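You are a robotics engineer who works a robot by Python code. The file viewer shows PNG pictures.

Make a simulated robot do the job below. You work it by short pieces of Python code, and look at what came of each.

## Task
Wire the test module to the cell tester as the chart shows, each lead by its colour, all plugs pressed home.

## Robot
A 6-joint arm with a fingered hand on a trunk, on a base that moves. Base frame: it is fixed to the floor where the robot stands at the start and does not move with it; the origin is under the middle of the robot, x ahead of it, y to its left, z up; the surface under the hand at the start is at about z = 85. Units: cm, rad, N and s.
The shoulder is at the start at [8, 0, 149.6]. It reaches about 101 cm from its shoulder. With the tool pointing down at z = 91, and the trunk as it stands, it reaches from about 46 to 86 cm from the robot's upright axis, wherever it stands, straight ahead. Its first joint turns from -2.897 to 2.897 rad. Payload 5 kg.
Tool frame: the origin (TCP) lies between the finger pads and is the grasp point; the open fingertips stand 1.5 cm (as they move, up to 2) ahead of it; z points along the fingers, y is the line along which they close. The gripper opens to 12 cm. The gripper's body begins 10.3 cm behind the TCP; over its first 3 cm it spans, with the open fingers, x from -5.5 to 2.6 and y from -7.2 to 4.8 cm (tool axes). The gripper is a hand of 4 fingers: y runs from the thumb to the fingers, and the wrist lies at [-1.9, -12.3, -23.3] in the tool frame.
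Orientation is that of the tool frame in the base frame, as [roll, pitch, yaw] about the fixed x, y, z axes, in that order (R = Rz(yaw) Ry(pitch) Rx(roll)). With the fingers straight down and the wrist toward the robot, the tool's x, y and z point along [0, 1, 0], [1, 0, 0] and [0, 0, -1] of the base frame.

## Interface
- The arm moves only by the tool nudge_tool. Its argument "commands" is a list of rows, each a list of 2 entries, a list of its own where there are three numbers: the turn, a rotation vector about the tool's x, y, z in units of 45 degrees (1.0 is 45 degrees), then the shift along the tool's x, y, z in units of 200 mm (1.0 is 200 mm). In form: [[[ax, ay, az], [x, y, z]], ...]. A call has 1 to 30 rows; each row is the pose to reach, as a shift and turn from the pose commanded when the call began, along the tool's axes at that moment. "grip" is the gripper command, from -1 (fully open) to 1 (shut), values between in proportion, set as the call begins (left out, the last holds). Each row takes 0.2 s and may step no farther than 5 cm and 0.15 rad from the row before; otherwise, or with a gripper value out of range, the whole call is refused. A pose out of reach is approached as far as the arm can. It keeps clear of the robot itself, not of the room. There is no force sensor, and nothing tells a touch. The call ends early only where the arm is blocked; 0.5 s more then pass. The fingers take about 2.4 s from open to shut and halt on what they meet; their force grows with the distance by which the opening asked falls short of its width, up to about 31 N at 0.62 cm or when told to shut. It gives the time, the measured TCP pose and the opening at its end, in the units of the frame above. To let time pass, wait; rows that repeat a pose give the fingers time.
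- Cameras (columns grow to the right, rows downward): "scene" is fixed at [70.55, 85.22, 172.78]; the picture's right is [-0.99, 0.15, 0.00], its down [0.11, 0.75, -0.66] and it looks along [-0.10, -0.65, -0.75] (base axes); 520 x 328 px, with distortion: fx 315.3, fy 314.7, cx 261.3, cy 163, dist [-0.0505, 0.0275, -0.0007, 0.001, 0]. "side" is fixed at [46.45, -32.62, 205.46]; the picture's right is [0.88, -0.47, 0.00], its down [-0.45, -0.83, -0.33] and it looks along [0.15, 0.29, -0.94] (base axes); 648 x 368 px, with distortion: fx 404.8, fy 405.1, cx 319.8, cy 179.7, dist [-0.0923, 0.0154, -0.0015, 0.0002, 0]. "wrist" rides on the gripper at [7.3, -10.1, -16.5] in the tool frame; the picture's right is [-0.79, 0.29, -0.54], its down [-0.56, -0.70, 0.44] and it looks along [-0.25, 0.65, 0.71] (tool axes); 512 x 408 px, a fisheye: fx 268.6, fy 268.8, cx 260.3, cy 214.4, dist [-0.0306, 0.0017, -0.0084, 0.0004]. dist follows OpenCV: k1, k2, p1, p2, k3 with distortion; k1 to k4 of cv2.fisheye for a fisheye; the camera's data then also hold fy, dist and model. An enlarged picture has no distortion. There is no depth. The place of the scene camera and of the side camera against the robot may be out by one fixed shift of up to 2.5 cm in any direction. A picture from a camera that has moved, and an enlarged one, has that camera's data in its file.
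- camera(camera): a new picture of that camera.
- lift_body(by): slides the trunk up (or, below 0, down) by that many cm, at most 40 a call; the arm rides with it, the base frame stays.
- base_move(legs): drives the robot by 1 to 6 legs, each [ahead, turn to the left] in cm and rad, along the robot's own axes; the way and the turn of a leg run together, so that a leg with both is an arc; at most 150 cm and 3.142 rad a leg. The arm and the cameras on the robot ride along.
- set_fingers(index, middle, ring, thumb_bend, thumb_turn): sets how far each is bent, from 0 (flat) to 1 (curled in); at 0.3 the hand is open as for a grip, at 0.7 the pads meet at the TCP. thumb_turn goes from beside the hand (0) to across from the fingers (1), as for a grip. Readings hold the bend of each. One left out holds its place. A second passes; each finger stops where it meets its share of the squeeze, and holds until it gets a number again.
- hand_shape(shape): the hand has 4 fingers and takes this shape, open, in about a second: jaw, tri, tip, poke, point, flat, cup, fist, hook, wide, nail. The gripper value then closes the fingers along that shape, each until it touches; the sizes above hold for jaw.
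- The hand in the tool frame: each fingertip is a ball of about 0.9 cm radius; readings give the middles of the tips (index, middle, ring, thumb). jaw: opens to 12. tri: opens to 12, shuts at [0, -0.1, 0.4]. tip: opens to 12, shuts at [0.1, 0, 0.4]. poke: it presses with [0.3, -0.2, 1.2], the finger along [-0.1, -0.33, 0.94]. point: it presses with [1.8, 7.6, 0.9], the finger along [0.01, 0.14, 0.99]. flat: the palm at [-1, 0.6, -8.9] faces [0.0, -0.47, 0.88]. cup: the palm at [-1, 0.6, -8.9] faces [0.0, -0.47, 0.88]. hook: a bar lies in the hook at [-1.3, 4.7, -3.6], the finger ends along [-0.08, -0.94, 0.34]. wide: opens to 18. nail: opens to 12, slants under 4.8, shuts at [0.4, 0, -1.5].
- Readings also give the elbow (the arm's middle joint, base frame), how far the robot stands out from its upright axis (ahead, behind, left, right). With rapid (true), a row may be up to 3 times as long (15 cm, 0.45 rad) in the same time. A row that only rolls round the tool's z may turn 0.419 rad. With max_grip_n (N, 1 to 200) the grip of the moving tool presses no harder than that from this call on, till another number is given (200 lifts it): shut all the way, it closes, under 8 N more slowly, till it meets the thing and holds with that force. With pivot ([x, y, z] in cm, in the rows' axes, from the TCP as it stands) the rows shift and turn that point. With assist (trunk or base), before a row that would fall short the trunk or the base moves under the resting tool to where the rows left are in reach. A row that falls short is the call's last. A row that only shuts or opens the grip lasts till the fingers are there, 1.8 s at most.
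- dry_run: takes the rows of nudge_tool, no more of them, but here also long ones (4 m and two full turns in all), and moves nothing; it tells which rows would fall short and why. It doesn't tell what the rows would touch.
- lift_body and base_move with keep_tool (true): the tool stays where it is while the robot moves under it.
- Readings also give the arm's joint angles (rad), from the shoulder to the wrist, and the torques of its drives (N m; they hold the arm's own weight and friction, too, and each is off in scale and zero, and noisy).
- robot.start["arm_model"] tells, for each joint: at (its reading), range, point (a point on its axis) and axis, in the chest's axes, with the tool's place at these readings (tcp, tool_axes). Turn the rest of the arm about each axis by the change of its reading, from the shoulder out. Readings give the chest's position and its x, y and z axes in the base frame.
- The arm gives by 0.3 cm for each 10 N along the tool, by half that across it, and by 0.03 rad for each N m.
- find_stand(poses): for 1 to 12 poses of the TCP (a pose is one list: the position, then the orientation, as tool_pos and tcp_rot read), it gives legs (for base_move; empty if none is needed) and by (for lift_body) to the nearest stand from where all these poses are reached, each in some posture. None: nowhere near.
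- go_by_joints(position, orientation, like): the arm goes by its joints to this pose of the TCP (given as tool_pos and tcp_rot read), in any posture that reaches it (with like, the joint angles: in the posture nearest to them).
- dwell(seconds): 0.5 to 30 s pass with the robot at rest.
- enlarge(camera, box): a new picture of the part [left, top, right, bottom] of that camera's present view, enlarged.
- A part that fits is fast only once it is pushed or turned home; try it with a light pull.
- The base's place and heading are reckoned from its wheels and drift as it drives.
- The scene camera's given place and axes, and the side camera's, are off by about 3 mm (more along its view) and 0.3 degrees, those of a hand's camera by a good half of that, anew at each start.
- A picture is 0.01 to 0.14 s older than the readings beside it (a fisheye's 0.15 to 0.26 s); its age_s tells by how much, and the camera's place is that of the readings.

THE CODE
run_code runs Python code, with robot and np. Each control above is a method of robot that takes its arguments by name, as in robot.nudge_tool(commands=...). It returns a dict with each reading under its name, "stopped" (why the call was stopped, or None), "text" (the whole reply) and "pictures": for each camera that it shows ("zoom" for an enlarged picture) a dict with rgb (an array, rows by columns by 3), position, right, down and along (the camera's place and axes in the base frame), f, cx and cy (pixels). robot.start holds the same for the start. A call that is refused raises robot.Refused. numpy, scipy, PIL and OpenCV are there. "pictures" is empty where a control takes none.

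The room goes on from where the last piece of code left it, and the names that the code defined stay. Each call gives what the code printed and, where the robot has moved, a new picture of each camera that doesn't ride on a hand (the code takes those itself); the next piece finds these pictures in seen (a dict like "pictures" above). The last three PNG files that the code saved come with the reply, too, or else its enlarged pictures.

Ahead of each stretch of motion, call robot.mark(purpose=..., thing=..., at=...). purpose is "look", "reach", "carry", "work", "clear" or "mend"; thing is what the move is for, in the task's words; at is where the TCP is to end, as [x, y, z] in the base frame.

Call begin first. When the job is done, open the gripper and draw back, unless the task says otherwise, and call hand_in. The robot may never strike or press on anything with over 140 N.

Request:
begin()

```text
The code runs in /workdir/runs/start0.
t: 0.0
tool_pos: [58.47, -11.86, 111.94]
tcp_rot: [-3.141, -0.001, 1.572]
finger_gap: 11.98
shape: jaw
bend: [0.3, 0.3, 0.3, 0.3, 0.97]
fingertips: [[0.82, 6.8, 0.39], [-1.37, 6.92, 0.55], [-3.62, 6.88, 0.01], [-0.01, -6.9, 0.24]]
joint angles: [0.349, 0.297, 0.0, 2.143, 0.213, -1.817, -0.229]
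joint torques: [0.23, 16.86, -0.51, 8.53, 0.67, 1.34, 0.13]
elbow: [22.92, -5.22, 112.02]
trunk travel left (down, up): [-77.5, 6.5]
robot x, y, heading: [0.21, -0.1, -0.001]
stands out: [67.5, 29.6, 33.8, 33.8]
chest position: [0.04, 0.05, 149.61]
chest axes: [[1.0, 0.0, -0.0001], [0.0, 1.0, 0.0], [0.0001, 0.0, 1.0]]
at 0 s; pictures: scene, side
```

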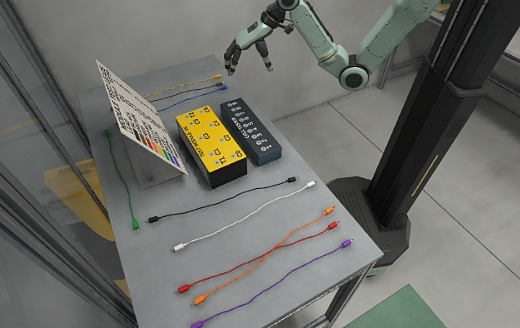

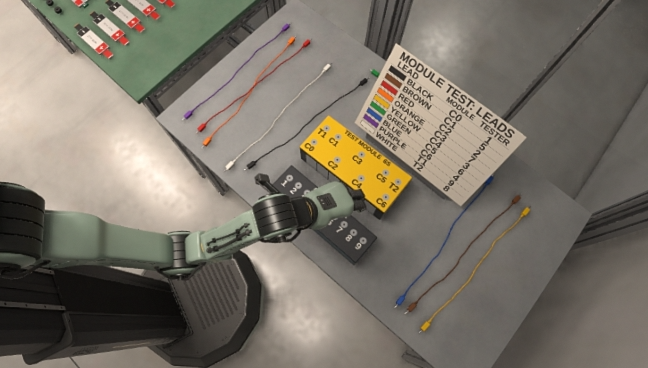

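```python
import numpy as np, cv2, json
from PIL import Image
print(robot.start.keys())
print(robot.start['arm_model'])
for k,v in robot.start['pictures'].items():
    print(k,{a:b for a,b in v.items() if a!='rgb'})
def save(p,name):
    Image.fromarray(np.asarray(p['rgb']).astype(np.uint8)).save(name)
r=robot.enlarge(camera='side',box=[350,35,540,215]); z=r['pictures']['zoom']; save(z,'chart.png'); print(r['text']); print({a:b for a,b in z.items() if a!='rgb'})
r=robot.enlarge(camera='side',box=[260,105,420,275]); z=r['pictures']['zoom']; save(z,'mod.png')
r=robot.camera(camera='wrist'); z=r['pictures']['wrist']; save(z,'wrist.png');print({a:b for a,b in z.items() if a!='rgb'})
```

```text
dict_keys(['stopped', 'text', 't', 'tool_pos', 'tcp_rot', 'finger_gap', 'shape', 'bend', 'fingertips', 'joint angles', 'joint torques', 'elbow', 'trunk travel left (down, up)', 'robot x, y, heading', 'stands out', 'chest position', 'chest axes', 'pictures', 'arm_model'])
{'at': [0.34837, 0.29601, 0.0, 2.14344, 0.21328, -1.81759, -0.22916], 'range': [[-2.86234, 2.86234], [-1.15192, 2.16421], [0.0, 0.0], [0.03491, 2.56563], [-2.86234, 2.86234], [-2.00713, 2.00713], [-3.00197, 3.00197]], 'point': [[7.99, 0.01, 10.51], [7.99, 0.01, 0.01], [11.34, -1.21, -11.67], [22.63, -5.31, -37.8], [32.01, -8.72, -32.0], [46.04, -13.82, -14.36], [50.26, -13.82, -19.95]], 'axis': [[0.0001, 0.0, -1.0], [-0.3414, -0.9399, 0.0], [0.0, 0.0, 0.0], [-0.3414, -0.9399, 0.0], [0.6071, -0.2205, 0.7634], [-0.1817, -0.9738, -0.1367], [0.6019, -0.0002, -0.7986]], 'slides': [False, False, False, False, False, False, False], 'tcp': [58.34, -11.88, -37.65], 'tool_axes': [[0.0004, 1.0, 0.0], [1.0, -0.0004, 0.0001], [0.0001, 0.0, -1.0]]}
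scene {'position': array([ 70.55,  85.22, 172.78]), 'right': array([-0.9888,  0.1494,  0.    ]), 'down': array([ 0.1127,  0.746 , -0.6564]), 'along': array([-0.098 , -0.649 , -0.7544]), 'f': 315.3, 'cx': 261.3, 'cy': 163.0, 'fy': 314.7, 'dist': array([-0.0505,  0.0275, -0.0007,  0.001 ,  0.    ]), 'model': 'radial', 'age_s': 0.083}
wrist {'position': array([ 48.18,  -4.7 , 128.34]), 'right': array([ 0.2873, -0.7891,  0.543 ]), 'down': array([-0.7007, -0.5597, -0.4425]), 'along': array([ 0.6531, -0.2534, -0.7136]), 'f': 268.6, 'cx': 260.3, 'cy': 214.4, 'fy': 268.8, 'dist': array([-0.0306,  0.0017, -0.0084,  0.0004]), 'model': 'fisheye', 'age_s': 0.21}
side {'position': array([ 46.45, -32.62, 205.46]), 'right': array([ 0.8815, -0.4722,  0.    ]), 'down': array([-0.4462, -0.8328, -0.3277]), 'along': array([ 0.1548,  0.2888, -0.9448]), 'f': 404.8, 'cx': 319.8, 'cy': 179.7, 'fy': 405.1, 'dist': array([-0.0923,  0.0154, -0.0015,  0.0002,  0.    ]), 'model': 'radial', 'age_s': 0.043}
2.00 times; it has an f, cx and cy of its own
{'position': array([ 46.45, -32.62, 205.46]), 'right': array([ 0.8815, -0.4722,  0.    ]), 'down': array([-0.4462, -0.8328, -0.3277]), 'along': array([ 0.1548,  0.2888, -0.9448]), 'f': 808.2, 'cx': 65.4, 'cy': 299.2, 'age_s': 0.043}
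{'position': array([ 48.18,  -4.7 , 128.34]), 'right': array([ 0.2873, -0.7891,  0.543 ]), 'down': array([-0.7007, -0.5597, -0.4425]), 'along': array([ 0.6531, -0.2534, -0.7136]), 'f': 268.6, 'cx': 260.3, 'cy': 214.4, 'fy': 268.8, 'dist': array([-0.0306,  0.0017, -0.0084,  0.0004]), 'model': 'fisheye', 'age_s': 0.21}
at 0 s; pictures: chart.png, mod.png, wrist.png
```

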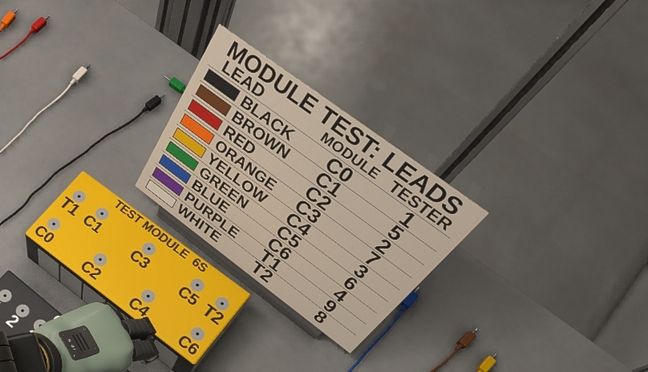

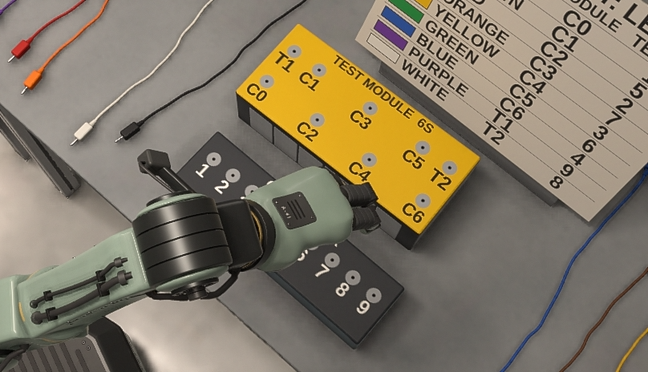

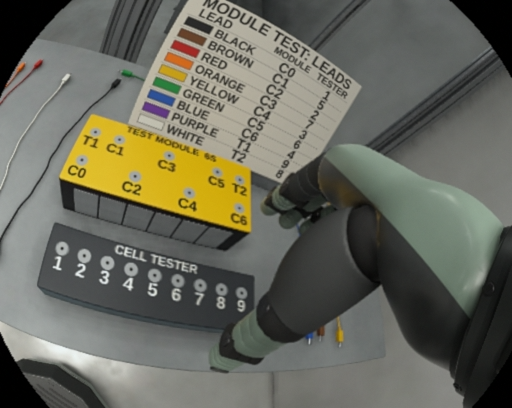

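```python
def zoom(cam,box,name=None):
    r=robot.enlarge(camera=cam,box=box); z=r['pictures']['zoom']
    if name: save(z,name)
    return z
zoom('wrist',[130,0,370,190],'a.png')
zoom('side',[175,100,275,180],'b.png')
zoom('side',[380,270,460,345],'c.png')
```

```text
at 0 s; pictures: a.png, b.png, c.png
```

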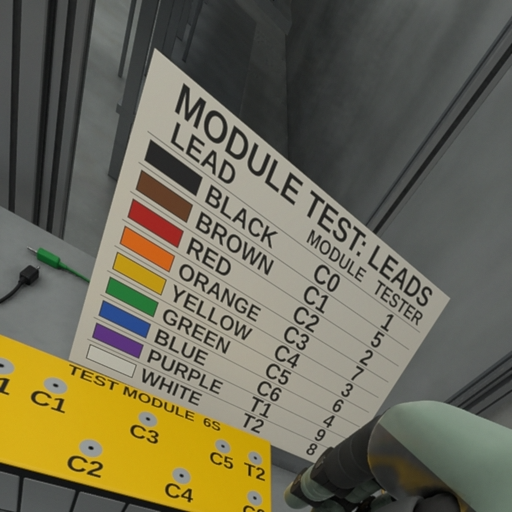

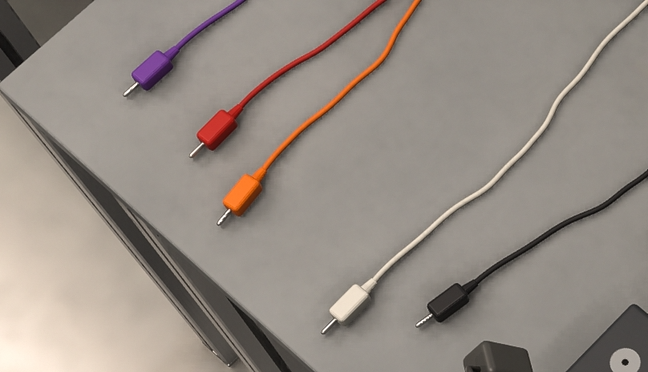

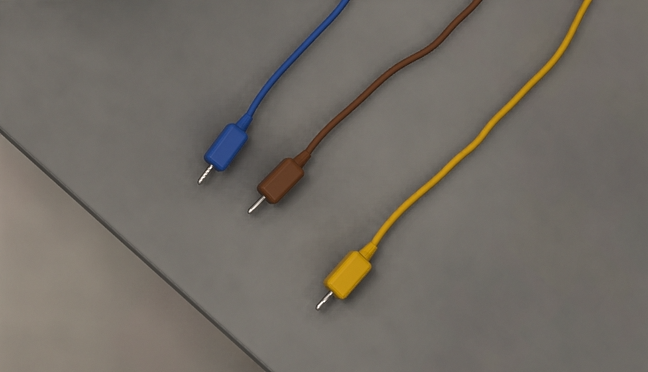

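```python
zoom('scene',[280,165,370,255],'a.png')
zoom('scene',[165,85,295,195],'b.png')
zoom('scene',[125,205,225,328],'c.png')
```

```text
at 0 s; pictures: a.png, b.png, c.png
```

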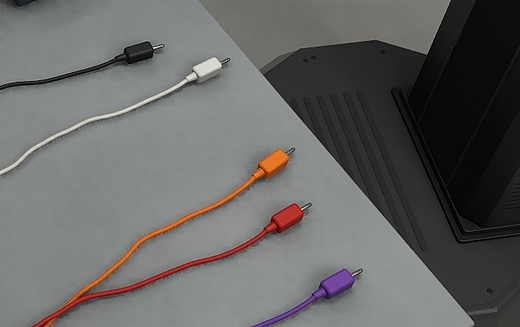

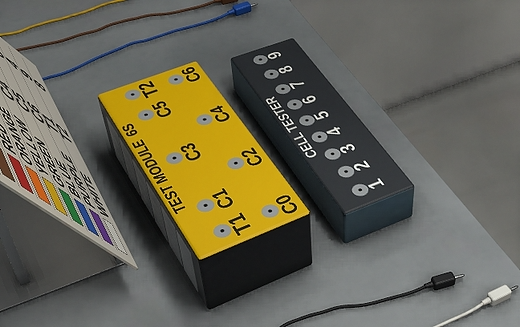

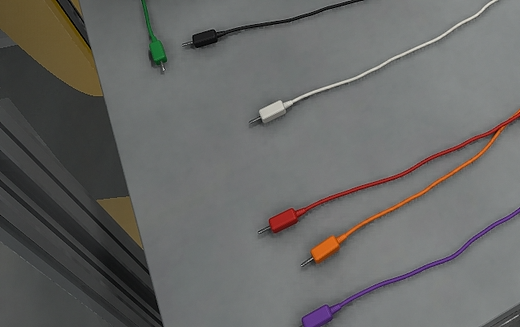

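```python
from scipy.spatial.transform import Rotation as Rot
from scipy.optimize import least_squares
np.set_printoptions(precision=3,suppress=True,linewidth=150)
def ray(p,u,v):
    f=p['f']; fy=p.get('fy',f)
    x=(u-p['cx'])/f; y=(v-p['cy'])/fy
    if p.get('model')=='radial':
        x,y=cv2.undistortPoints(np.array([[[u,v]]],float),np.array([[f,0,p['cx']],[0,fy,p['cy']],[0,0,1]]),np.array(p['dist'])).ravel()
    elif p.get('model')=='fisheye':
        x,y=cv2.fisheye.undistortPoints(np.array([[[u,v]]],float),np.array([[f,0,p['cx']],[0,fy,p['cy']],[0,0,1]]),np.array(p['dist'])).ravel()
    d=np.array(p['right'])*x+np.array(p['down'])*y+np.array(p['along'])
    return np.array(p['position'],float),d/np.linalg.norm(d)
def proj(p,P):
    P=np.atleast_2d(np.array(P,float))-p['position']
    c=np.c_[P@p['right'],P@p['down'],P@p['along']]
    f=p['f']; fy=p.get('fy',f); K=np.array([[f,0,p['cx']],[0,fy,p['cy']],[0,0,1]])
    if p.get('model')=='radial':
        return cv2.projectPoints(c,np.zeros(3),np.zeros(3),K,np.array(p['dist']))[0].reshape(-1,2)
    if p.get('model')=='fisheye':
        r=np.hypot(c[:,0],c[:,1]); th=np.arctan2(r,c[:,2]); k=p['dist']
        td=th*(1+k[0]*th**2+k[1]*th**4+k[2]*th**6+k[3]*th**8)
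        return np.c_[f*td*c[:,0]/r+p['cx'],fy*td*c[:,1]/r+p['cy']]
    return np.c_[f*c[:,0]/c[:,2]+p['cx'],fy*c[:,1]/c[:,2]+p['cy']]
def onz(p,u,v,z):
    o,d=ray(p,u,v); return o+d*(z-o[2])/d[2]
def tri(rays):
    A=np.zeros((3,3));b=np.zeros(3)
    for o,d in rays:
        M=np.eye(3)-np.outer(d,d);A+=M;b+=M@o
    X=np.linalg.solve(A,b)
    return X,[np.linalg.norm(np.cross(X-o,d)) for o,d in rays]
S0=robot.start['pictures']
z1=zoom('wrist',[50,110,170,230],'a.png'); print({a:b for a,b in z1.items() if a!='rgb'},z1['rgb'].shape)
z2=zoom('side',[300,120,408,181],'b.png'); print({a:b for a,b in z2.items() if a!='rgb'},z2['rgb'].shape)
z3=zoom('scene',[180,120,267,175],'c.png'); print({a:b for a,b in z3.items() if a!='rgb'},z3['rgb'].shape)
```

```text
{'position': array([ 48.18,  -4.7 , 128.34]), 'right': array([ 0.287, -0.789,  0.543]), 'down': array([-0.701, -0.56 , -0.443]), 'along': array([ 0.653, -0.253, -0.714]), 'f': 660.1, 'cx': 743.6, 'cy': 415.1, 'age_s': 0.21} (512, 512, 3)
{'position': array([ 46.45, -32.62, 205.46]), 'right': array([ 0.881, -0.472,  0.   ]), 'down': array([-0.446, -0.833, -0.328]), 'along': array([ 0.155,  0.289, -0.945]), 'f': 2417.2, 'cx': 118.2, 'cy': 361.0, 'age_s': 0.043} (372, 648, 3)
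{'position': array([ 70.55,  85.22, 172.78]), 'right': array([-0.989,  0.149,  0.   ]), 'down': array([ 0.113,  0.746, -0.656]), 'along': array([-0.098, -0.649, -0.754]), 'f': 1864.5, 'cx': 484.7, 'cy': 255.6, 'age_s': 0.083} (327, 520, 3)
at 0 s; pictures: a.png, b.png, c.png
```

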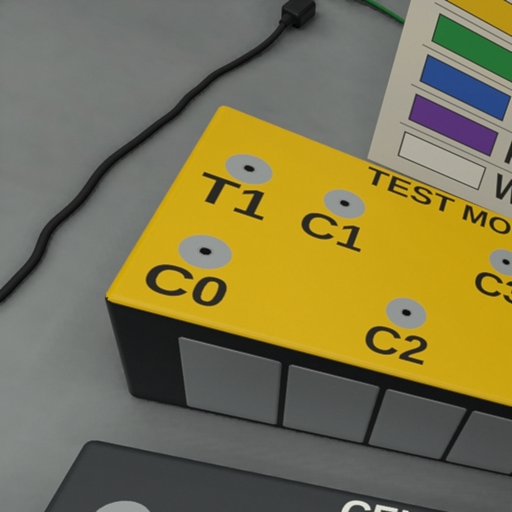

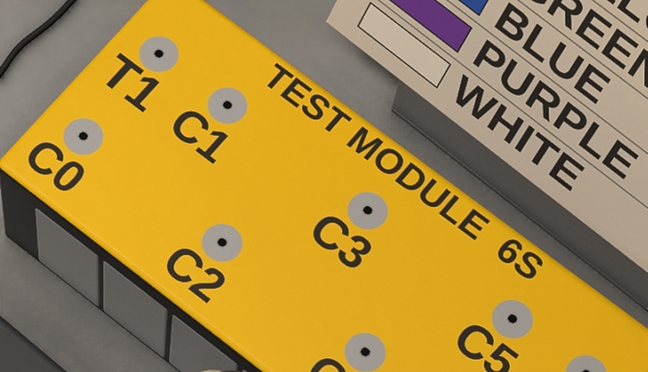

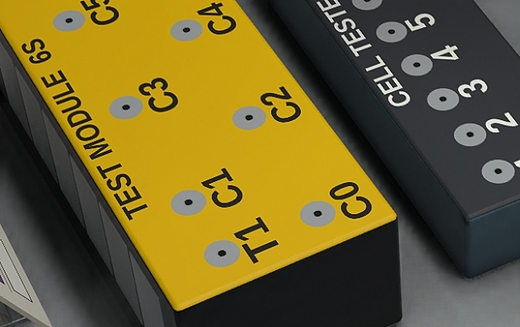

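```python
from scipy import ndimage as ndi
SZ={'wrist':(512,408),'side':(648,368),'scene':(520,328)}
def zoom_at(cam,uv,mag=6,name=None):
    W,H=SZ[cam]
    if cam=='wrist': w=h=512/mag
    else: w=W/mag;h=H/mag
    l=min(max(uv[0]-w/2,0),W-w); t=min(max(uv[1]-h/2,0),H-h)
    return zoom(cam,[int(round(l)),int(round(t)),int(round(l+w)),int(round(t+h))],name)
def darkdot(z,uv,rad=12):
    g=np.asarray(z['rgb']).astype(float).mean(2)
    gs=ndi.gaussian_filter(g,1.5)-ndi.gaussian_filter(g,5)
    u,v=int(round(uv[0])),int(round(uv[1]))
    sub=gs[max(v-rad,0):v+rad+1,max(u-rad,0):u+rad+1]
    j,i=np.unravel_index(sub.argmin(),sub.shape); u=max(u-rad,0)+i; v=max(v-rad,0)+j
    r=8
    sub=g[v-r:v+r+1,u-r:u+r+1]
    bg=np.percentile(sub,70); lo=sub.min()
    w=np.clip((bg-sub)/(bg-lo)-0.25,0,None)
    lab,n=ndi.label(w>0); w=w*(lab==lab[r,r])
    yy,xx=np.mgrid[-r:r+1,-r:r+1]
    return np.array([u+(w*xx).sum()/w.sum(),v+(w*yy).sum()/w.sum()]),(w>0.25).sum()
wpx={'T1':(95,133),'C1':(119,138),'C0':(82,160),'C2':(135,176),'C3':(170,156),'C4':(189,192),'C5':(217,172),'T2':(240,179),'C6':(240,208),
'1':(62,248),'2':(84,255),'3':(106,262),'4':(130,269),'5':(154,275),'6':(177,281),'7':(200,286),'8':(222,290),'9':(242,293)}
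spx={'T1':(222,232),'C1':(206,205),'C0':(270,210),'C2':(236,163),'C3':(175,158),'C4':(205,119),'C5':(146,115),'T2':(133,94),'C6':(177,79),
'1':(361,190),'2':(346,172),'3':(333,154),'4':(319,137),'5':(306,120),'6':(294,105),'7':(283,89),'8':(271,74),'9':(260,60)}
zs=zoom('scene',[165,85,295,195])
zd=zoom('side',[260,105,420,275])
dpx={'T1':(294,51),'C1':(319,70),'C0':(267,81),'C2':(317,120),'C3':(370,108),'C4':(369,160),'C5':(423,148),'T2':(450,168),'C6':(422,201),'1':(213,159),'2':(233,176),'7':(333,260),'8':(353,277),'9':(374,296)}
obs={}
for k in wpx:
    obs[k]={}
    for cam,p0,uv in (('wrist',S0['wrist'],wpx[k]),('scene',zs,spx[k]),('side',zd,dpx.get(k))):
        if uv is None: continue
        o,d=ray(p0,*uv); P=o+50*d
        z=zoom_at(cam,proj(S0[cam],P)[0])
        c,n=darkdot(z,proj(z,P)[0],14)
        obs[k][cam]=ray(z,*c)
        obs[k][cam+'_n']=(n,z['f'])
    X,e=tri([obs[k][c] for c in ('wrist','scene','side') if c in obs[k]])
    print(k,X,np.array(e),[obs[k].get(c+'_n') for c in ('wrist','scene','side')])
```

```text
T1 [74.393 15.199 93.644] [0.669 0.607 0.125] [(np.int64(69), 778.2), (np.int64(37), 1875.9), (np.int64(52), 2415.2)]
C1 [76.122 10.954 93.594] [0.598 0.567 0.176] [(np.int64(84), 941.8), (np.int64(36), 1872.3), (np.int64(53), 2415.2)]
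C0 [68.75  12.919 93.559] [0.774 0.647 0.213] [(np.int64(86), 768.9), (np.int64(36), 1864.5), (np.int64(53), 2419.2)]
C2 [72.221  4.399 93.469] [0.643 0.55  0.325] [(np.int64(114), 1131.6), (np.int64(28), 1864.5), (np.int64(58), 2421.2)]
C3 [79.569  2.434 93.546] [0.502 0.475 0.319] [(np.int64(103), 1267.8), (np.int64(30), 1890.4), (np.int64(56), 2415.2)]
C4 [75.643 -4.114 93.448] [0.608 0.483 0.438] [(np.int64(119), 1417.3), (np.int64(26), 1858.8), (np.int64(61), 2417.2)]
C5 [82.979 -6.095 93.547] [0.529 0.41  0.454] [(np.int64(109), 1476.7), (np.int64(23), 1856.0), (np.int64(59), 2405.3)]
T2 [ 84.653 -10.338  93.601] [0.588 0.388 0.521] [(np.int64(107), 1520.6), (np.int64(24), 1853.2), (np.int64(60), 2397.4)]
C6 [ 79.023 -12.634  93.538] [0.688 0.416 0.57 ] [(np.int64(123), 1553.0), (np.int64(22), 1853.2), (np.int64(60), 2403.3)]
1 [57.238  7.345 89.705] [1.062 0.744 0.433] [(np.int64(98), 684.4), (np.int64(28), 1870.1), (np.int64(56), 2418.7)]
2 [58.527  3.898 89.645] [1.008 0.704 0.464] [(np.int64(113), 815.5), (np.int64(27), 1870.1), (np.int64(57), 2419.2)]
3 [59.675  0.056 89.164] [0.767 0.767] [(np.int64(116), 938.3), (np.int64(27), 1867.3), None]
4 [60.954 -3.437 89.053] [0.746 0.746] [(np.int64(135), 1065.5), (np.int64(25), 1867.3), None]
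5 [62.287 -7.072 88.837] [0.648 0.648] [(np.int64(137), 1182.7), (np.int64(22), 1877.7), None]
6 [ 63.6   -10.604  88.753] [0.618 0.618] [(np.int64(142), 1282.1), (np.int64(22), 1875.9), None]
7 [ 64.873 -13.303  89.623] [0.961 0.578 0.634] [(np.int64(142), 1349.9), (np.int64(22), 1861.6), (np.int64(63), 2413.2)]
8 [ 66.134 -16.723  89.653] [0.983 0.553 0.665] [(np.int64(135), 1375.3), (np.int64(20), 1858.8), (np.int64(66), 2409.2)]
9 [ 67.373 -20.143  89.732] [1.012 0.554 0.685] [(np.int64(131), 1396.0), (np.int64(18), 1872.3), (np.int64(65), 2391.2)]
at 0 s; pictures: 063_zoom.png, 064_zoom.png, 065_zoom.png
```

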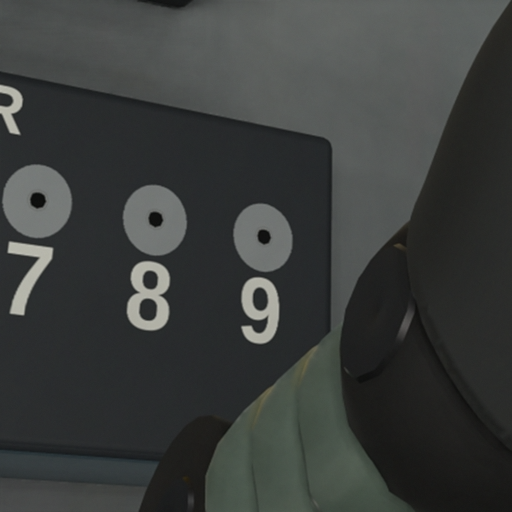

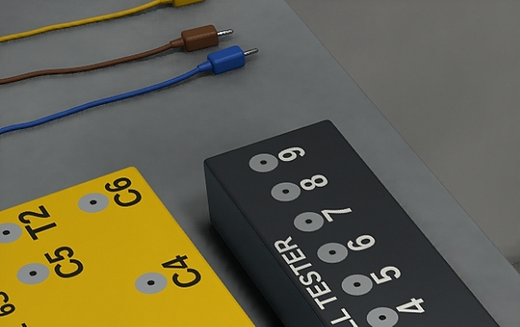

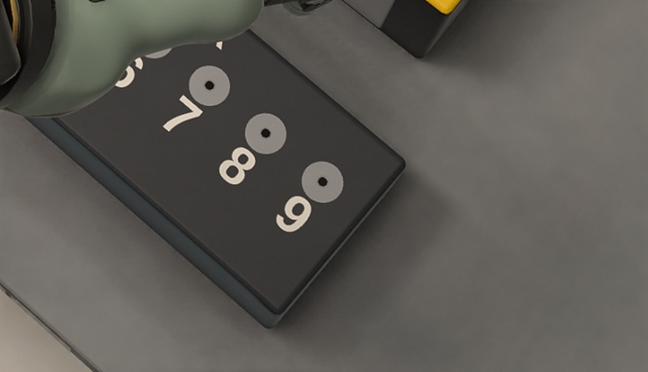

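```python
names=list(wpx)
def corr(cam,x):
    # returns (dpos, rot)
    i={'scene':0,'side':1,'wrist':2}[cam]
    dp=x[3+6*i:6+6*i].copy(); rv=x[6+6*i:9+6*i]
    if cam!='wrist': dp+=x[:3]
    return dp,Rot.from_rotvec(rv)
def unpack(x):
    zm,zt=x[21:23]; t0=x[23:25]; td=x[25:27]
    P={}
    for i,k in enumerate(names[:9]): P[k]=np.r_[x[27+2*i:29+2*i],zm]
    for i,k in enumerate(names[9:]): P[k]=np.r_[t0+i*td,zt]
    return P
def res(x):
    P=unpack(x); r=[]
    for k in names:
        for cam in ('scene','side','wrist'):
            if cam in obs[k]:
                o,d=obs[k][cam]; dp,R=corr(cam,x)
                r+=list(np.cross(P[k]-o-dp,R.apply(d))/0.02)
    r+=list(x[:3]/1.5)
    for i,(s,a) in enumerate(((.25,.004),(.25,.004),(.13,.0025))):
        r+=list(x[3+6*i:6+6*i]/s)+list(x[6+6*i:9+6*i]/a)
    return np.array(r)
x0=np.r_[np.zeros(21),93.5,89.6,57.2,7.3,1.27,-3.43,np.concatenate([tri([obs[k][c] for c in ('wrist','scene','side')])[0][:2] for k in names[:9]])]
s=least_squares(res,x0); xb=s.x
print(xb[:21].reshape(7,3), np.sqrt(np.mean(s.fun**2)))
SOCK=unpack(xb)
for k in names: print(k,SOCK[k])
print(np.linalg.norm(xb[25:27]),np.degrees(np.arctan2(xb[26],xb[25])))
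cov=np.linalg.inv(s.jac.T@s.jac); print(np.sqrt(np.diag(cov))[:27])
def fix(p,cam):
    dp,R=corr(cam,xb); q=dict(p)
    q['position']=np.array(p['position'])+dp
    for a in ('right','down','along'): q[a]=R.apply(p[a])
    return q
```

```text
[[-1.845 -0.625  0.569]
 [-0.055 -0.048 -0.1  ]
 [-0.002  0.004  0.002]
 [ 0.004  0.031  0.116]
 [-0.    -0.002 -0.001]
 [ 0.014  0.005 -0.004]
 [-0.001  0.    -0.001]] 0.43811708307986796
T1 [72.764 14.465 94.786]
C1 [74.443 10.292 94.786]
C0 [67.198 12.22  94.786]
C2 [70.574  3.867 94.786]
C3 [77.813  1.944 94.786]
C4 [73.932 -4.454 94.786]
C5 [81.181 -6.407 94.786]
T2 [ 82.862 -10.577  94.786]
C6 [ 77.305 -12.812  94.786]
1 [55.919  6.788 90.975]
2 [57.168  3.413 90.975]
3 [58.417  0.037 90.975]
4 [59.666 -3.338 90.975]
5 [60.915 -6.713 90.975]
6 [ 62.164 -10.089  90.975]
7 [ 63.413 -13.464  90.975]
8 [ 64.663 -16.839  90.975]
9 [ 65.912 -20.215  90.975]
3.5990764741791574 -69.69183134958735
[0.283 0.311 0.365 0.225 0.245 0.203 0.001 0.002 0.002 0.225 0.244 0.206 0.003 0.002 0.002 0.13  0.13  0.13  0.001 0.002 0.002 0.179 0.19  0.149
 0.147 0.008 0.012]
at 0 s; pictures: none, as the robot has not moved
```

```python
side0=fix(S0['side'],'side'); scene0=fix(S0['scene'],'scene')
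ppx={'purple_n':(188,115),'red_n':(202,127),'orange_n':(207,141),'white_n':(230,165),'black_n':(250,165),'blue_n':(399,300),'brown_n':(411,306),'yellow_n':(425,326),
'purple_f':(285,27),'orange_f':(291,41),'red_f':(306,44),'white_f':(327,68),'black_f':(363,82),'green_l':(374,73),'blue_f':(490,180),'brown_f':(516,200),'yellow_f':(525,212)}
PL0={k:onz(side0,*v,85.7) for k,v in ppx.items()}
PL0['green_r']=onz(scene0,107,133,85.7)
for k in PL0: print(k,PL0[k],proj(scene0,PL0[k]))
def crop(cam,P,half=40,up=2,p0=None):
    p0=p0 or {'side':side0,'scene':scene0}[cam]
    z=fix(zoom_at(cam,proj(p0,P)[0]),cam)
    c=proj(z,P)[0]; l,t=int(c[0])-half,int(c[1])-half
    im=Image.fromarray(z['rgb']).crop((l,t,l+2*half,t+2*half)).resize((2*half*up,2*half*up),Image.BICUBIC)
    q=dict(z); q['rgb']=np.array(im); q['f']=z['f']*up; q['cx']=(z['cx']-l+.5)*up-.5; q['cy']=(z['cy']-t+.5)*up-.5
    return q
def sheet(ims,cols,name,labels=None):
    h,w=ims[0].shape[:2]; rows=(len(ims)+cols-1)//cols
    S=np.zeros((rows*h,cols*w,3),np.uint8)
    for i,m in enumerate(ims):
        m=np.ascontiguousarray(m).copy()
        if labels: cv2.putText(m,labels[i],(3,14),0,.5,(255,255,0),1)
        S[i//cols*h:i//cols*h+m.shape[0],i%cols*w:i%cols*w+m.shape[1]]=m
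    Image.fromarray(S).save(name)
CS={k:crop('side',PL0[k],55) for k in PL0}; CC={k:crop('scene',PL0[k],55) for k in PL0}
sheet([CS[k]['rgb'] for k in PL0],6,'a.png',list(PL0)); sheet([CC[k]['rgb'] for k in PL0],6,'b.png',list(PL0))
```

```text
purple_n [36.288 44.894 85.7  ] [[346.491 243.84 ]]
red_n [38.786 38.411 85.7  ] [[332.363 226.324]]
orange_n [38.291 32.874 85.7  ] [[328.902 211.353]]
white_n [41.574 21.527 85.7  ] [[310.532 185.109]]
black_n [47.255 18.476 85.7  ] [[292.713 180.148]]
blue_n [ 67.34  -39.666  85.7  ] [[224.16   88.003]]
brown_n [ 69.512 -42.792  85.7  ] [[219.122  84.533]]
yellow_n [ 70.115 -49.477  85.7  ] [[217.092  76.707]]
purple_f [81.38  61.901 85.7  ] [[197.638 327.431]]
orange_f [80.485 55.199 85.7  ] [[200.409 300.351]]
red_f [84.648 51.445 85.7  ] [[184.858 288.644]]
white_f [86.402 38.861 85.7  ] [[179.156 247.758]]
black_f [94.659 27.982 85.7  ] [[153.797 219.933]]
green_l [99.931 29.346 85.7  ] [[136.651 225.625]]
blue_f [112.555 -22.323  85.7  ] [[119.649 121.878]]
brown_f [116.087 -31.831  85.7  ] [[114.694 108.429]]
yellow_f [116.289 -36.41   85.7  ] [[115.867 102.046]]
green_r [116.719 -16.092  85.7  ] [[106.968 132.991]]
at 0 s; pictures: a.png, b.png
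```

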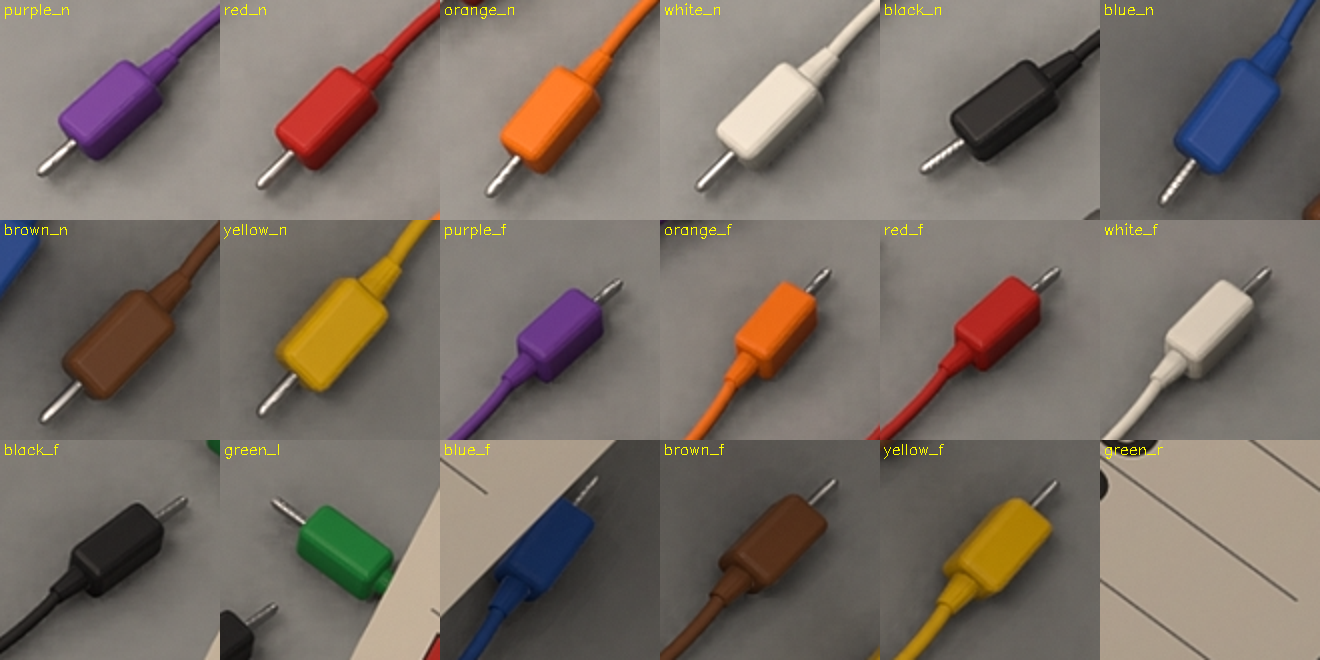

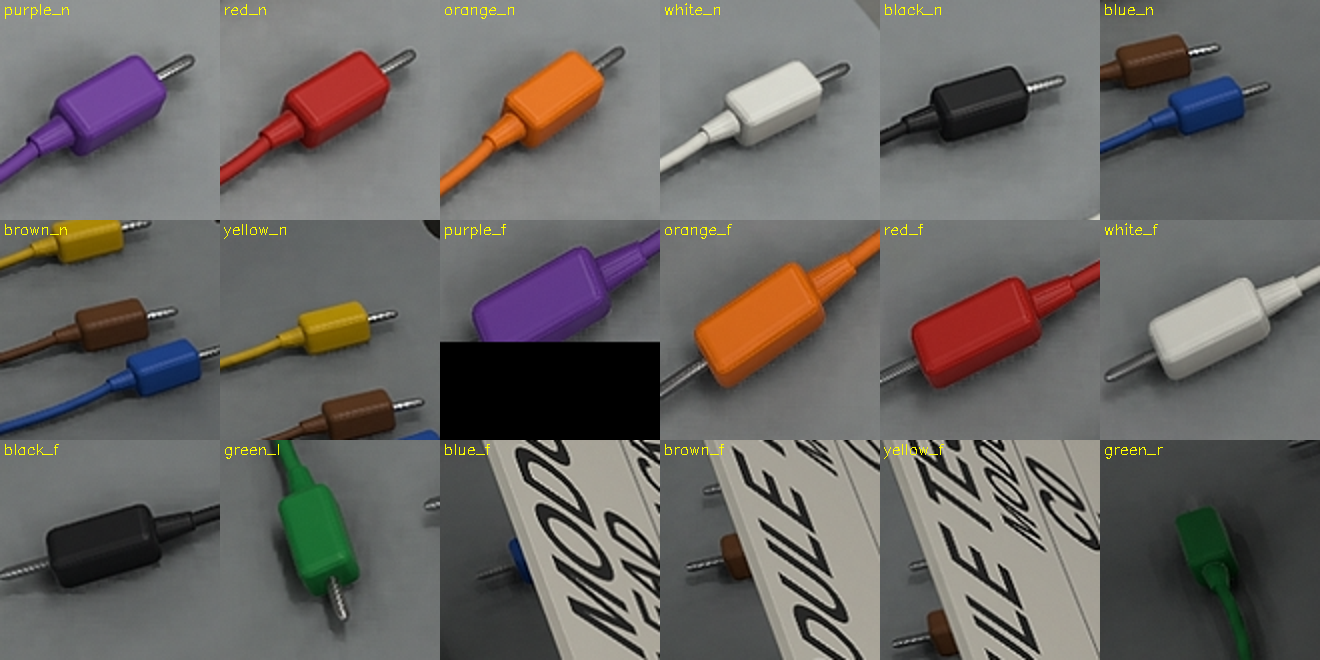

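```python
def ortho(cam,z=85.2,xr=(25,135),yr=(-70,80),s=6):
    W,H=SZ[cam]; xs=np.arange(xr[1],xr[0],-1/s); ys=np.arange(yr[1],yr[0],-1/s)
    X,Y=np.meshgrid(xs,ys,indexing='ij'); P=np.c_[X.ravel(),Y.ravel(),np.full(X.size,z)]
    out=np.zeros(X.shape+(3,),np.uint8)
    n=3
    for i in range(n):
        for j in range(n):
            q=fix(zoom(cam,[int(max(W*i/n-6,0)),int(max(H*j/n-4,0)),int(min(W*(i+1)/n+6,W)),int(min(H*(j+1)/n+4,H))]),cam)
            uv=proj(q,P).reshape(X.shape+(2,)).astype(np.float32)
            h,w=q['rgb'].shape[:2]; ok=(uv[...,0]>0)&(uv[...,0]<w-1)&(uv[...,1]>0)&(uv[...,1]<h-1)
            m=cv2.remap(q['rgb'],uv[...,0],uv[...,1],cv2.INTER_LINEAR); out[ok]=m[ok]
    for x in range(int(np.ceil(xr[0]/10)*10),xr[1],10):
        r=int((xr[1]-x)*s); cv2.line(out,(0,r),(12,r),(255,255,0),1); cv2.putText(out,str(x),(14,r+4),0,.4,(255,255,0),1)
        for y in range(int(np.ceil(yr[0]/10)*10),yr[1],10): cv2.circle(out,(int((yr[1]-y)*s),r),1,(0,255,255),-1)
    for y in range(int(np.ceil(yr[0]/10)*10),yr[1],10):
        c=int((yr[1]-y)*s); cv2.putText(out,str(y),(c-8,12),0,.4,(255,255,0),1)
    return out
Image.fromarray(ortho('side')).save('a.png'); Image.fromarray(ortho('scene')).save('b.png')
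zc=fix(zoom('scene',[85,50,215,200],'c.png'),'scene')
```

```text
at 0 s; pictures: a.png, b.png, c.png
```

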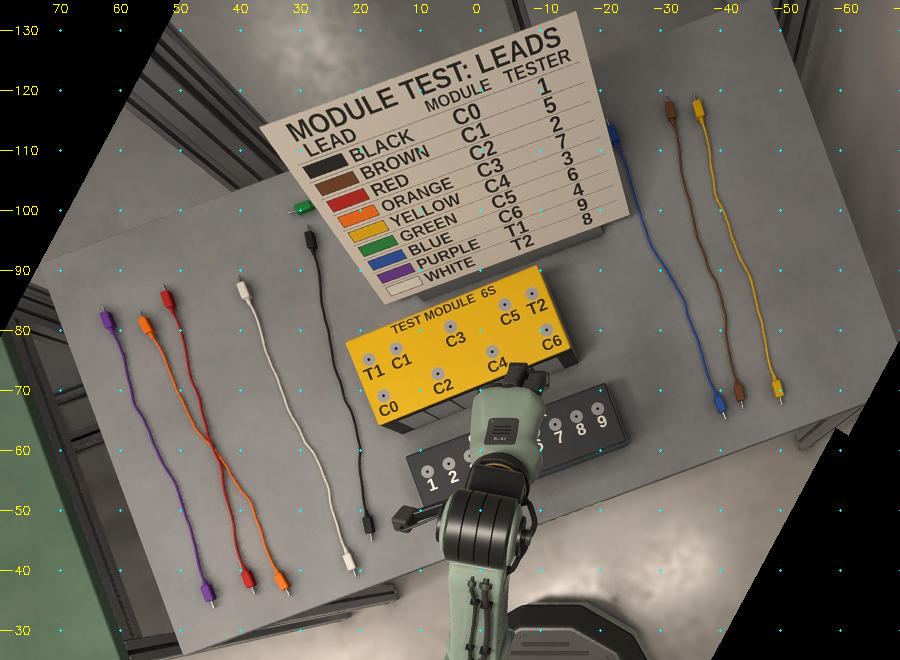

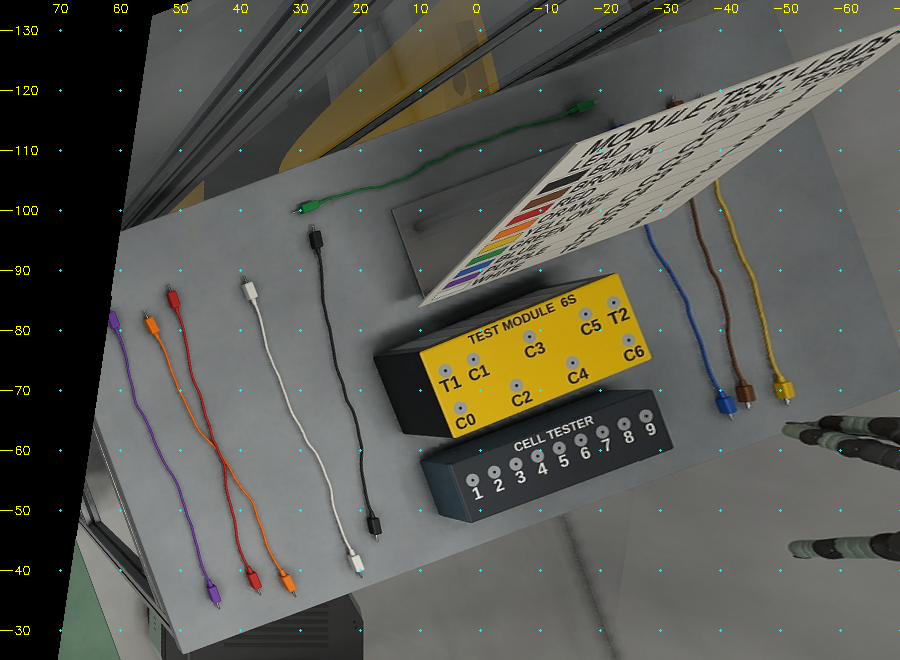

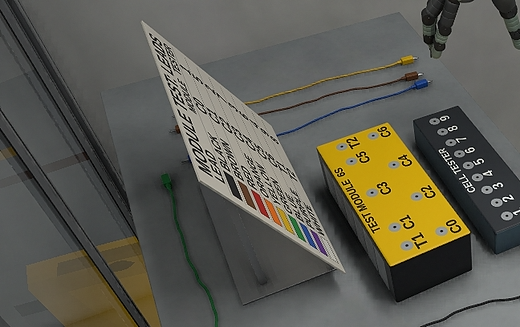

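```python
TH=np.radians(20.31); RT=Rot.from_euler('z',TH).as_matrix()
def toT(P): return np.asarray(P,float)@RT
def frT(P): return np.asarray(P,float)@RT.T
zs_=fix(zoom('side',[350,35,540,215]),'side')
CH=[]
for a,b in (((221,24),(200,180)),((489,212),(141,21)),((351,353),(273,128)),((135,186),(344,271))):
    X,e=tri([ray(zs_,*a),ray(zc,*b)]); CH.append(X); print('chart',X,toT(X),e)
def om(c,r): return np.array([135-r/6,80-c/6,85.2])
for n,(c,r) in {'tabNL':(183,653),'tabFL':(45,262),'tabNR':(899,392),'tabFR':(770,0),'baseFL':(391,210),'baseNL':(425,302),'modBL':(374,358),'modNL':(405,433),'tesL':(421,460),'tesNL':(441,515)}.items(): print(n,toT(om(c,r)))
for k in SOCK: print(k,toT(SOCK[k]))
for k in PL0: print(k,toT(PL0[k]))
zdd=fix(zd,'side')
for n,uv,z in (('m',(298,24),94.8),('m',(237,92),94.8),('m',(418,236),94.8),('m',(481,160),94.8),('t',(218,131),91),('t',(406,290),91),('t',(358,343),91)): print(n,toT(onz(zdd,*uv,z)))
zoom('side',[0,150,330,368],'a.png'); zoom('scene',[260,0,520,328],'b.png')
```

```text
chart [ 96.324  18.871 115.908] [ 96.886 -15.737 115.908] [np.float64(0.10450655445627063), np.float64(0.10450655445626306)]
chart [110.773 -20.274 115.89 ] [ 96.849 -57.463 115.89 ] [np.float64(0.05483580231436522), np.float64(0.054835802314388206)]
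chart [ 97.47  -25.22   88.989] [ 82.657 -57.483  88.989] [np.float64(0.27207350389567775), np.float64(0.2720735038956523)]
chart [83.009 13.976 89.727] [ 82.699 -15.705  89.727] [np.float64(0.16648944249988423), np.float64(0.16648944249990047)]
tabNL [41.721 37.34  85.2  ]
tabFL [110.82   36.291  85.2  ]
tabNR [ 41.096 -89.673  85.2  ]
tabFR [109.83  -92.187  85.2  ]
baseFL [ 98.931 -20.799  85.2  ]
baseNL [ 82.585 -20.791  85.2  ]
modBL [76.782 -9.58  85.2  ]
modNL [ 63.266 -10.087  85.2  ]
tesL [ 58.12  -11.025  85.2  ]
tesNL [ 48.366 -10.97   85.2  ]
T1 [ 73.261 -11.691  94.786]
C1 [ 73.387 -16.187  94.786]
C0 [ 67.262 -11.864  94.786]
C2 [ 67.529 -20.869  94.786]
C3 [ 73.65  -25.185  94.786]
C4 [ 67.789 -29.839  94.786]
C5 [ 73.91  -34.186  94.786]
T2 [ 74.039 -38.681  94.786]
C6 [ 68.051 -38.848  94.786]
1 [ 54.798 -13.043  90.975]
2 [ 54.798 -16.642  90.975]
3 [ 54.798 -20.242  90.975]
4 [ 54.798 -23.841  90.975]
5 [ 54.798 -27.44   90.975]
6 [ 54.798 -31.039  90.975]
7 [ 54.798 -34.638  90.975]
8 [ 54.797 -38.237  90.975]
9 [ 54.797 -41.836  90.975]
purple_n [49.615 29.508 85.7  ]
red_n [49.707 22.561 85.7  ]
orange_n [47.321 17.539 85.7  ]
white_n [46.462  5.758 85.7  ]
black_n [50.73   0.926 85.7  ]
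blue_n [ 49.386 -60.574  85.7  ]
brown_n [ 50.337 -64.259  85.7  ]
yellow_n [ 48.582 -70.738  85.7  ]
purple_f [97.806 29.805 85.7  ]
orange_f [94.641 23.831 85.7  ]
red_f [97.242 18.865 85.7  ]
white_f [94.519  6.454 85.7  ]
black_f [98.487 -6.614 85.7  ]
green_l [103.904  -7.164  85.7  ]
blue_f [ 97.809 -60.003  85.7  ]
brown_f [ 97.821 -70.145  85.7  ]
yellow_f [ 96.421 -74.51   85.7  ]
green_r [103.877 -55.605  85.7  ]
m [76.83  -9.311 94.8  ]
m [63.309 -9.913 94.8  ]
m [ 63.836 -41.405  94.8  ]
m [ 77.693 -41.2    94.8  ]
t [ 58.251 -10.685  91.   ]
t [ 58.17  -44.617  91.   ]
t [ 48.64  -44.293  91.   ]
at 0 s; pictures: a.png, b.png
```

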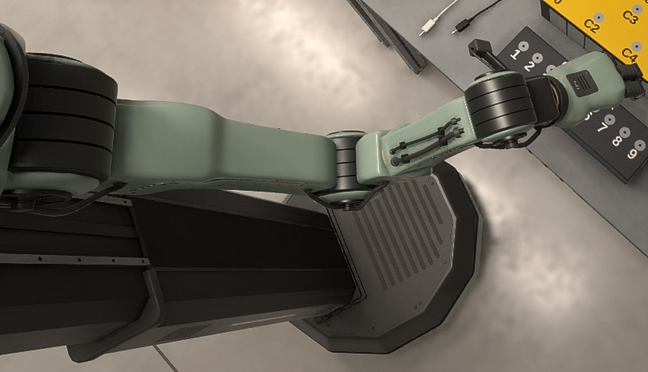

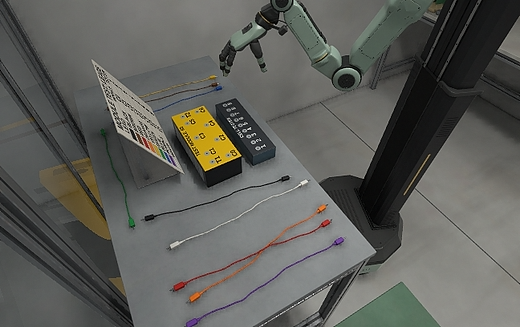

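```python
zoom('scene',[215,0,330,85],'a.png'); zoom('wrist',[190,130,400,390],'b.png'); zoom('side',[245,160,380,250],'c.png')
```

```text
at 0 s; pictures: a.png, b.png, c.png
```

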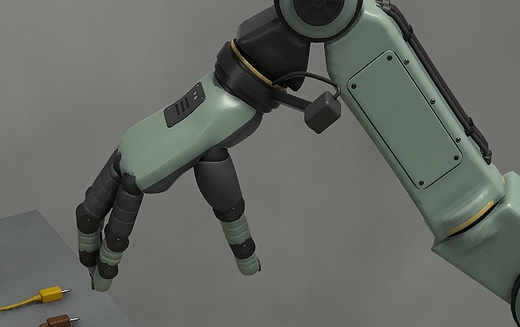

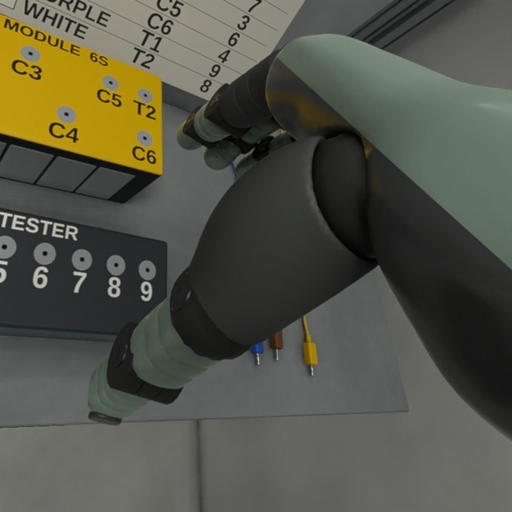

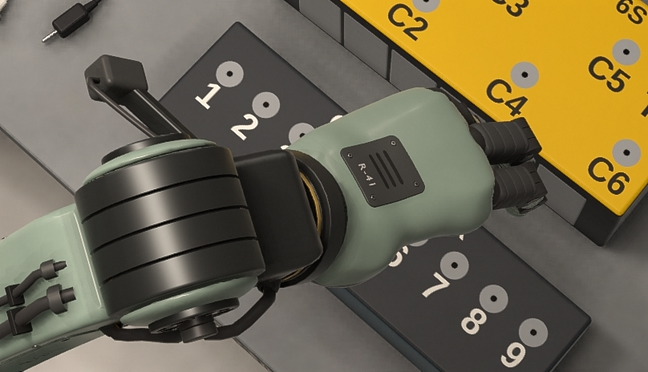

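```python
robot.mark(purpose='reach',thing='black lead',at=[58.5,-11.9,111.9])
r=robot.hand_shape(shape='tip'); print(r['text']); last=r
zoom('scene',[215,5,295,85],'a.png'); zoom('wrist',[190,130,400,390],'b.png'); zoom('side',[290,165,390,240],'c.png')
```

```text
t: 0.9
tool_pos: [58.45, -11.86, 111.95]
tcp_rot: [-3.141, -0.001, 1.572]
finger_gap: 11.59
shape: tip
bend: [0.32, 0.9, 0.94, 0.3, 0.97]
fingertips: [[-0.03, 6.41, 0.56], [-1.15, -0.38, -5.0], [-3.4, -1.01, -6.41], [-0.02, -7.09, 0.3]]
joint angles: [0.349, 0.295, 0.0, 2.143, 0.213, -1.817, -0.229]
joint torques: [-0.01, 16.97, -0.58, 8.23, 0.65, 1.26, 0.16]
elbow: [22.92, -5.22, 112.02]
trunk travel left (down, up): [-77.5, 6.5]
robot x, y, heading: [0.21, -0.1, -0.001]
stands out: [66.0, 29.6, 33.8, 33.8]
chest position: [0.03, 0.05, 149.61]
chest axes: [[1.0, 0.0, 0.0], [0.0, 1.0, 0.0], [0.0, 0.0, 1.0]]
at 1 s; pictures: scene, side, a.png, b.png, c.png
```

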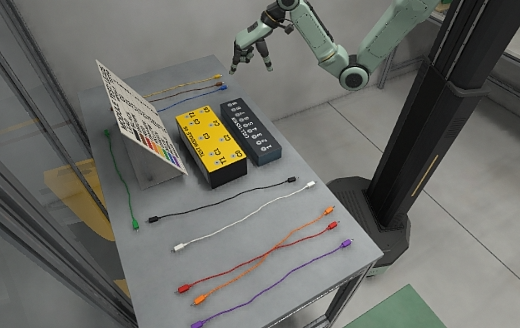

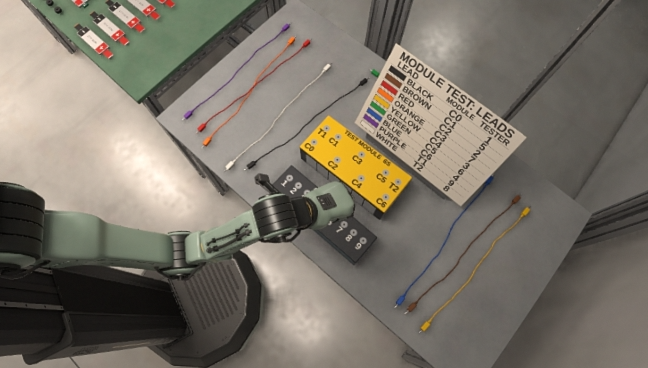

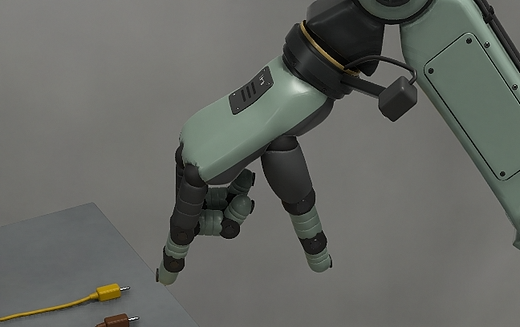

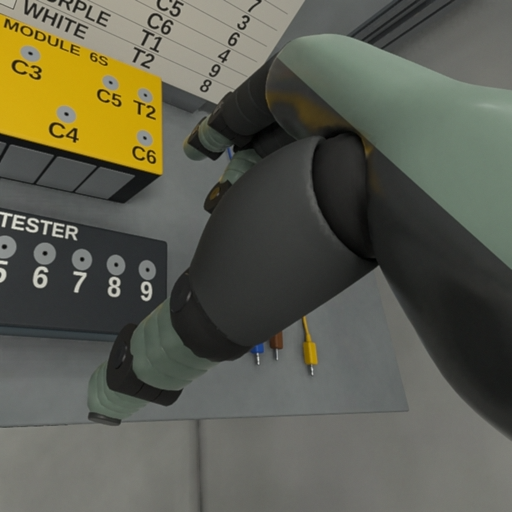

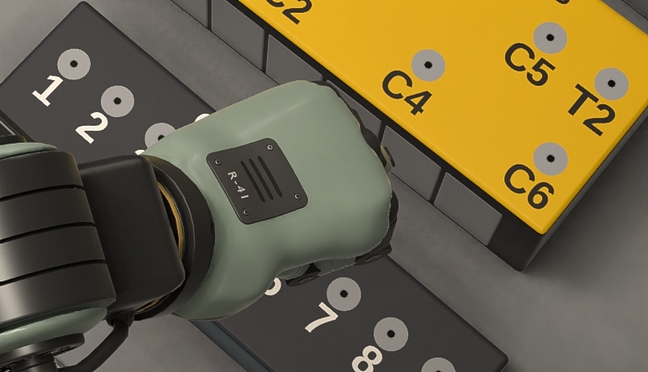

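```python
def pose(r): return np.array(r['tool_pos'],float),Rot.from_euler('xyz',r['tcp_rot']).as_matrix()
p,R=pose(last)
z=fix(zoom('scene',[225,25,285,80]),'scene')
im=np.array(Image.fromarray(z['rgb']).resize((z['rgb'].shape[1]*2,z['rgb'].shape[0]*2),Image.BICUBIC))
im=(255*(im/255.)**0.6).astype(np.uint8)
for y in range(-6,9,2):
    for zz in range(-10,3,2):
        uv=proj(z,p+R@np.array([-1.3,y,zz]))[0]*2+.5
        cv2.circle(im,(int(uv[0]),int(uv[1])),2,(255,0,0) if (y or zz) else (0,255,255),-1)
for t in last['fingertips']:
    uv=proj(z,p+R@np.array(t))[0]*2+.5; cv2.circle(im,(int(uv[0]),int(uv[1])),int(0.9*2*z['f']/115),(255,255,0),1)
Image.fromarray(im).save('a.png')
AM=robot.start['arm_model']
Q0=np.array(AM['at']); RNG=np.array(AM['range']); PT=np.array(AM['point']); AX=np.array(AM['axis'])
TCP0=np.array(AM['tcp']); RT0=np.array(AM['tool_axes']).T
JI=[0,1,3,4,5,6]
def fk(q,full=False):
    Rm=np.eye(3); t=np.zeros(3); pts=[]
    for i in JI:
        a=Rm@AX[i]; a/=np.linalg.norm(a); c=Rm@PT[i]+t; pts.append((c,a))
        Rj=Rot.from_rotvec(a*(q[i]-Q0[i])).as_matrix()
        Rm=Rj@Rm; t=Rj@(t-c)+c
    if full: return Rm@TCP0+t,Rm@RT0,pts
    return Rm@TCP0+t,Rm@RT0
def ik(p,R,q0,chest=np.array([0.04,0.05,149.61]),hd=0.,it=60):
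    Rc=Rot.from_euler('z',hd).as_matrix(); p=Rc.T@(p-chest); R=Rc.T@R
    q=np.array(q0,float)
    for _ in range(it):
        pp,RR,pts=fk(q,True)
        e=np.r_[p-pp,30*Rot.from_matrix(R@RR.T).as_rotvec()]
        if np.linalg.norm(e)<1e-2: break
        J=np.array([np.r_[np.cross(a,pp-c),30*a] for c,a in pts]).T
        dq=J.T@np.linalg.solve(J@J.T+0.5*np.eye(6),e)
        m=np.abs(dq).max()
        if m>.4: dq*=.4/m
        q[JI]+=dq; q=np.clip(q,RNG[:,0],RNG[:,1])
    pp,RR,pts=fk(q,True)
    e=np.r_[p-pp,30*Rot.from_matrix(R@RR.T).as_rotvec()]
    return q,np.linalg.norm(e),[Rc@c+chest for c,a in pts]
print(fk(np.array(last['joint angles'])))
```

```text
(array([ 58.31 , -11.908, -37.712]), array([[ 0.001,  1.   , -0.001],
       [ 1.   , -0.001,  0.   ],
       [ 0.   , -0.001, -1.   ]]))
at 1 s; pictures: a.png
```

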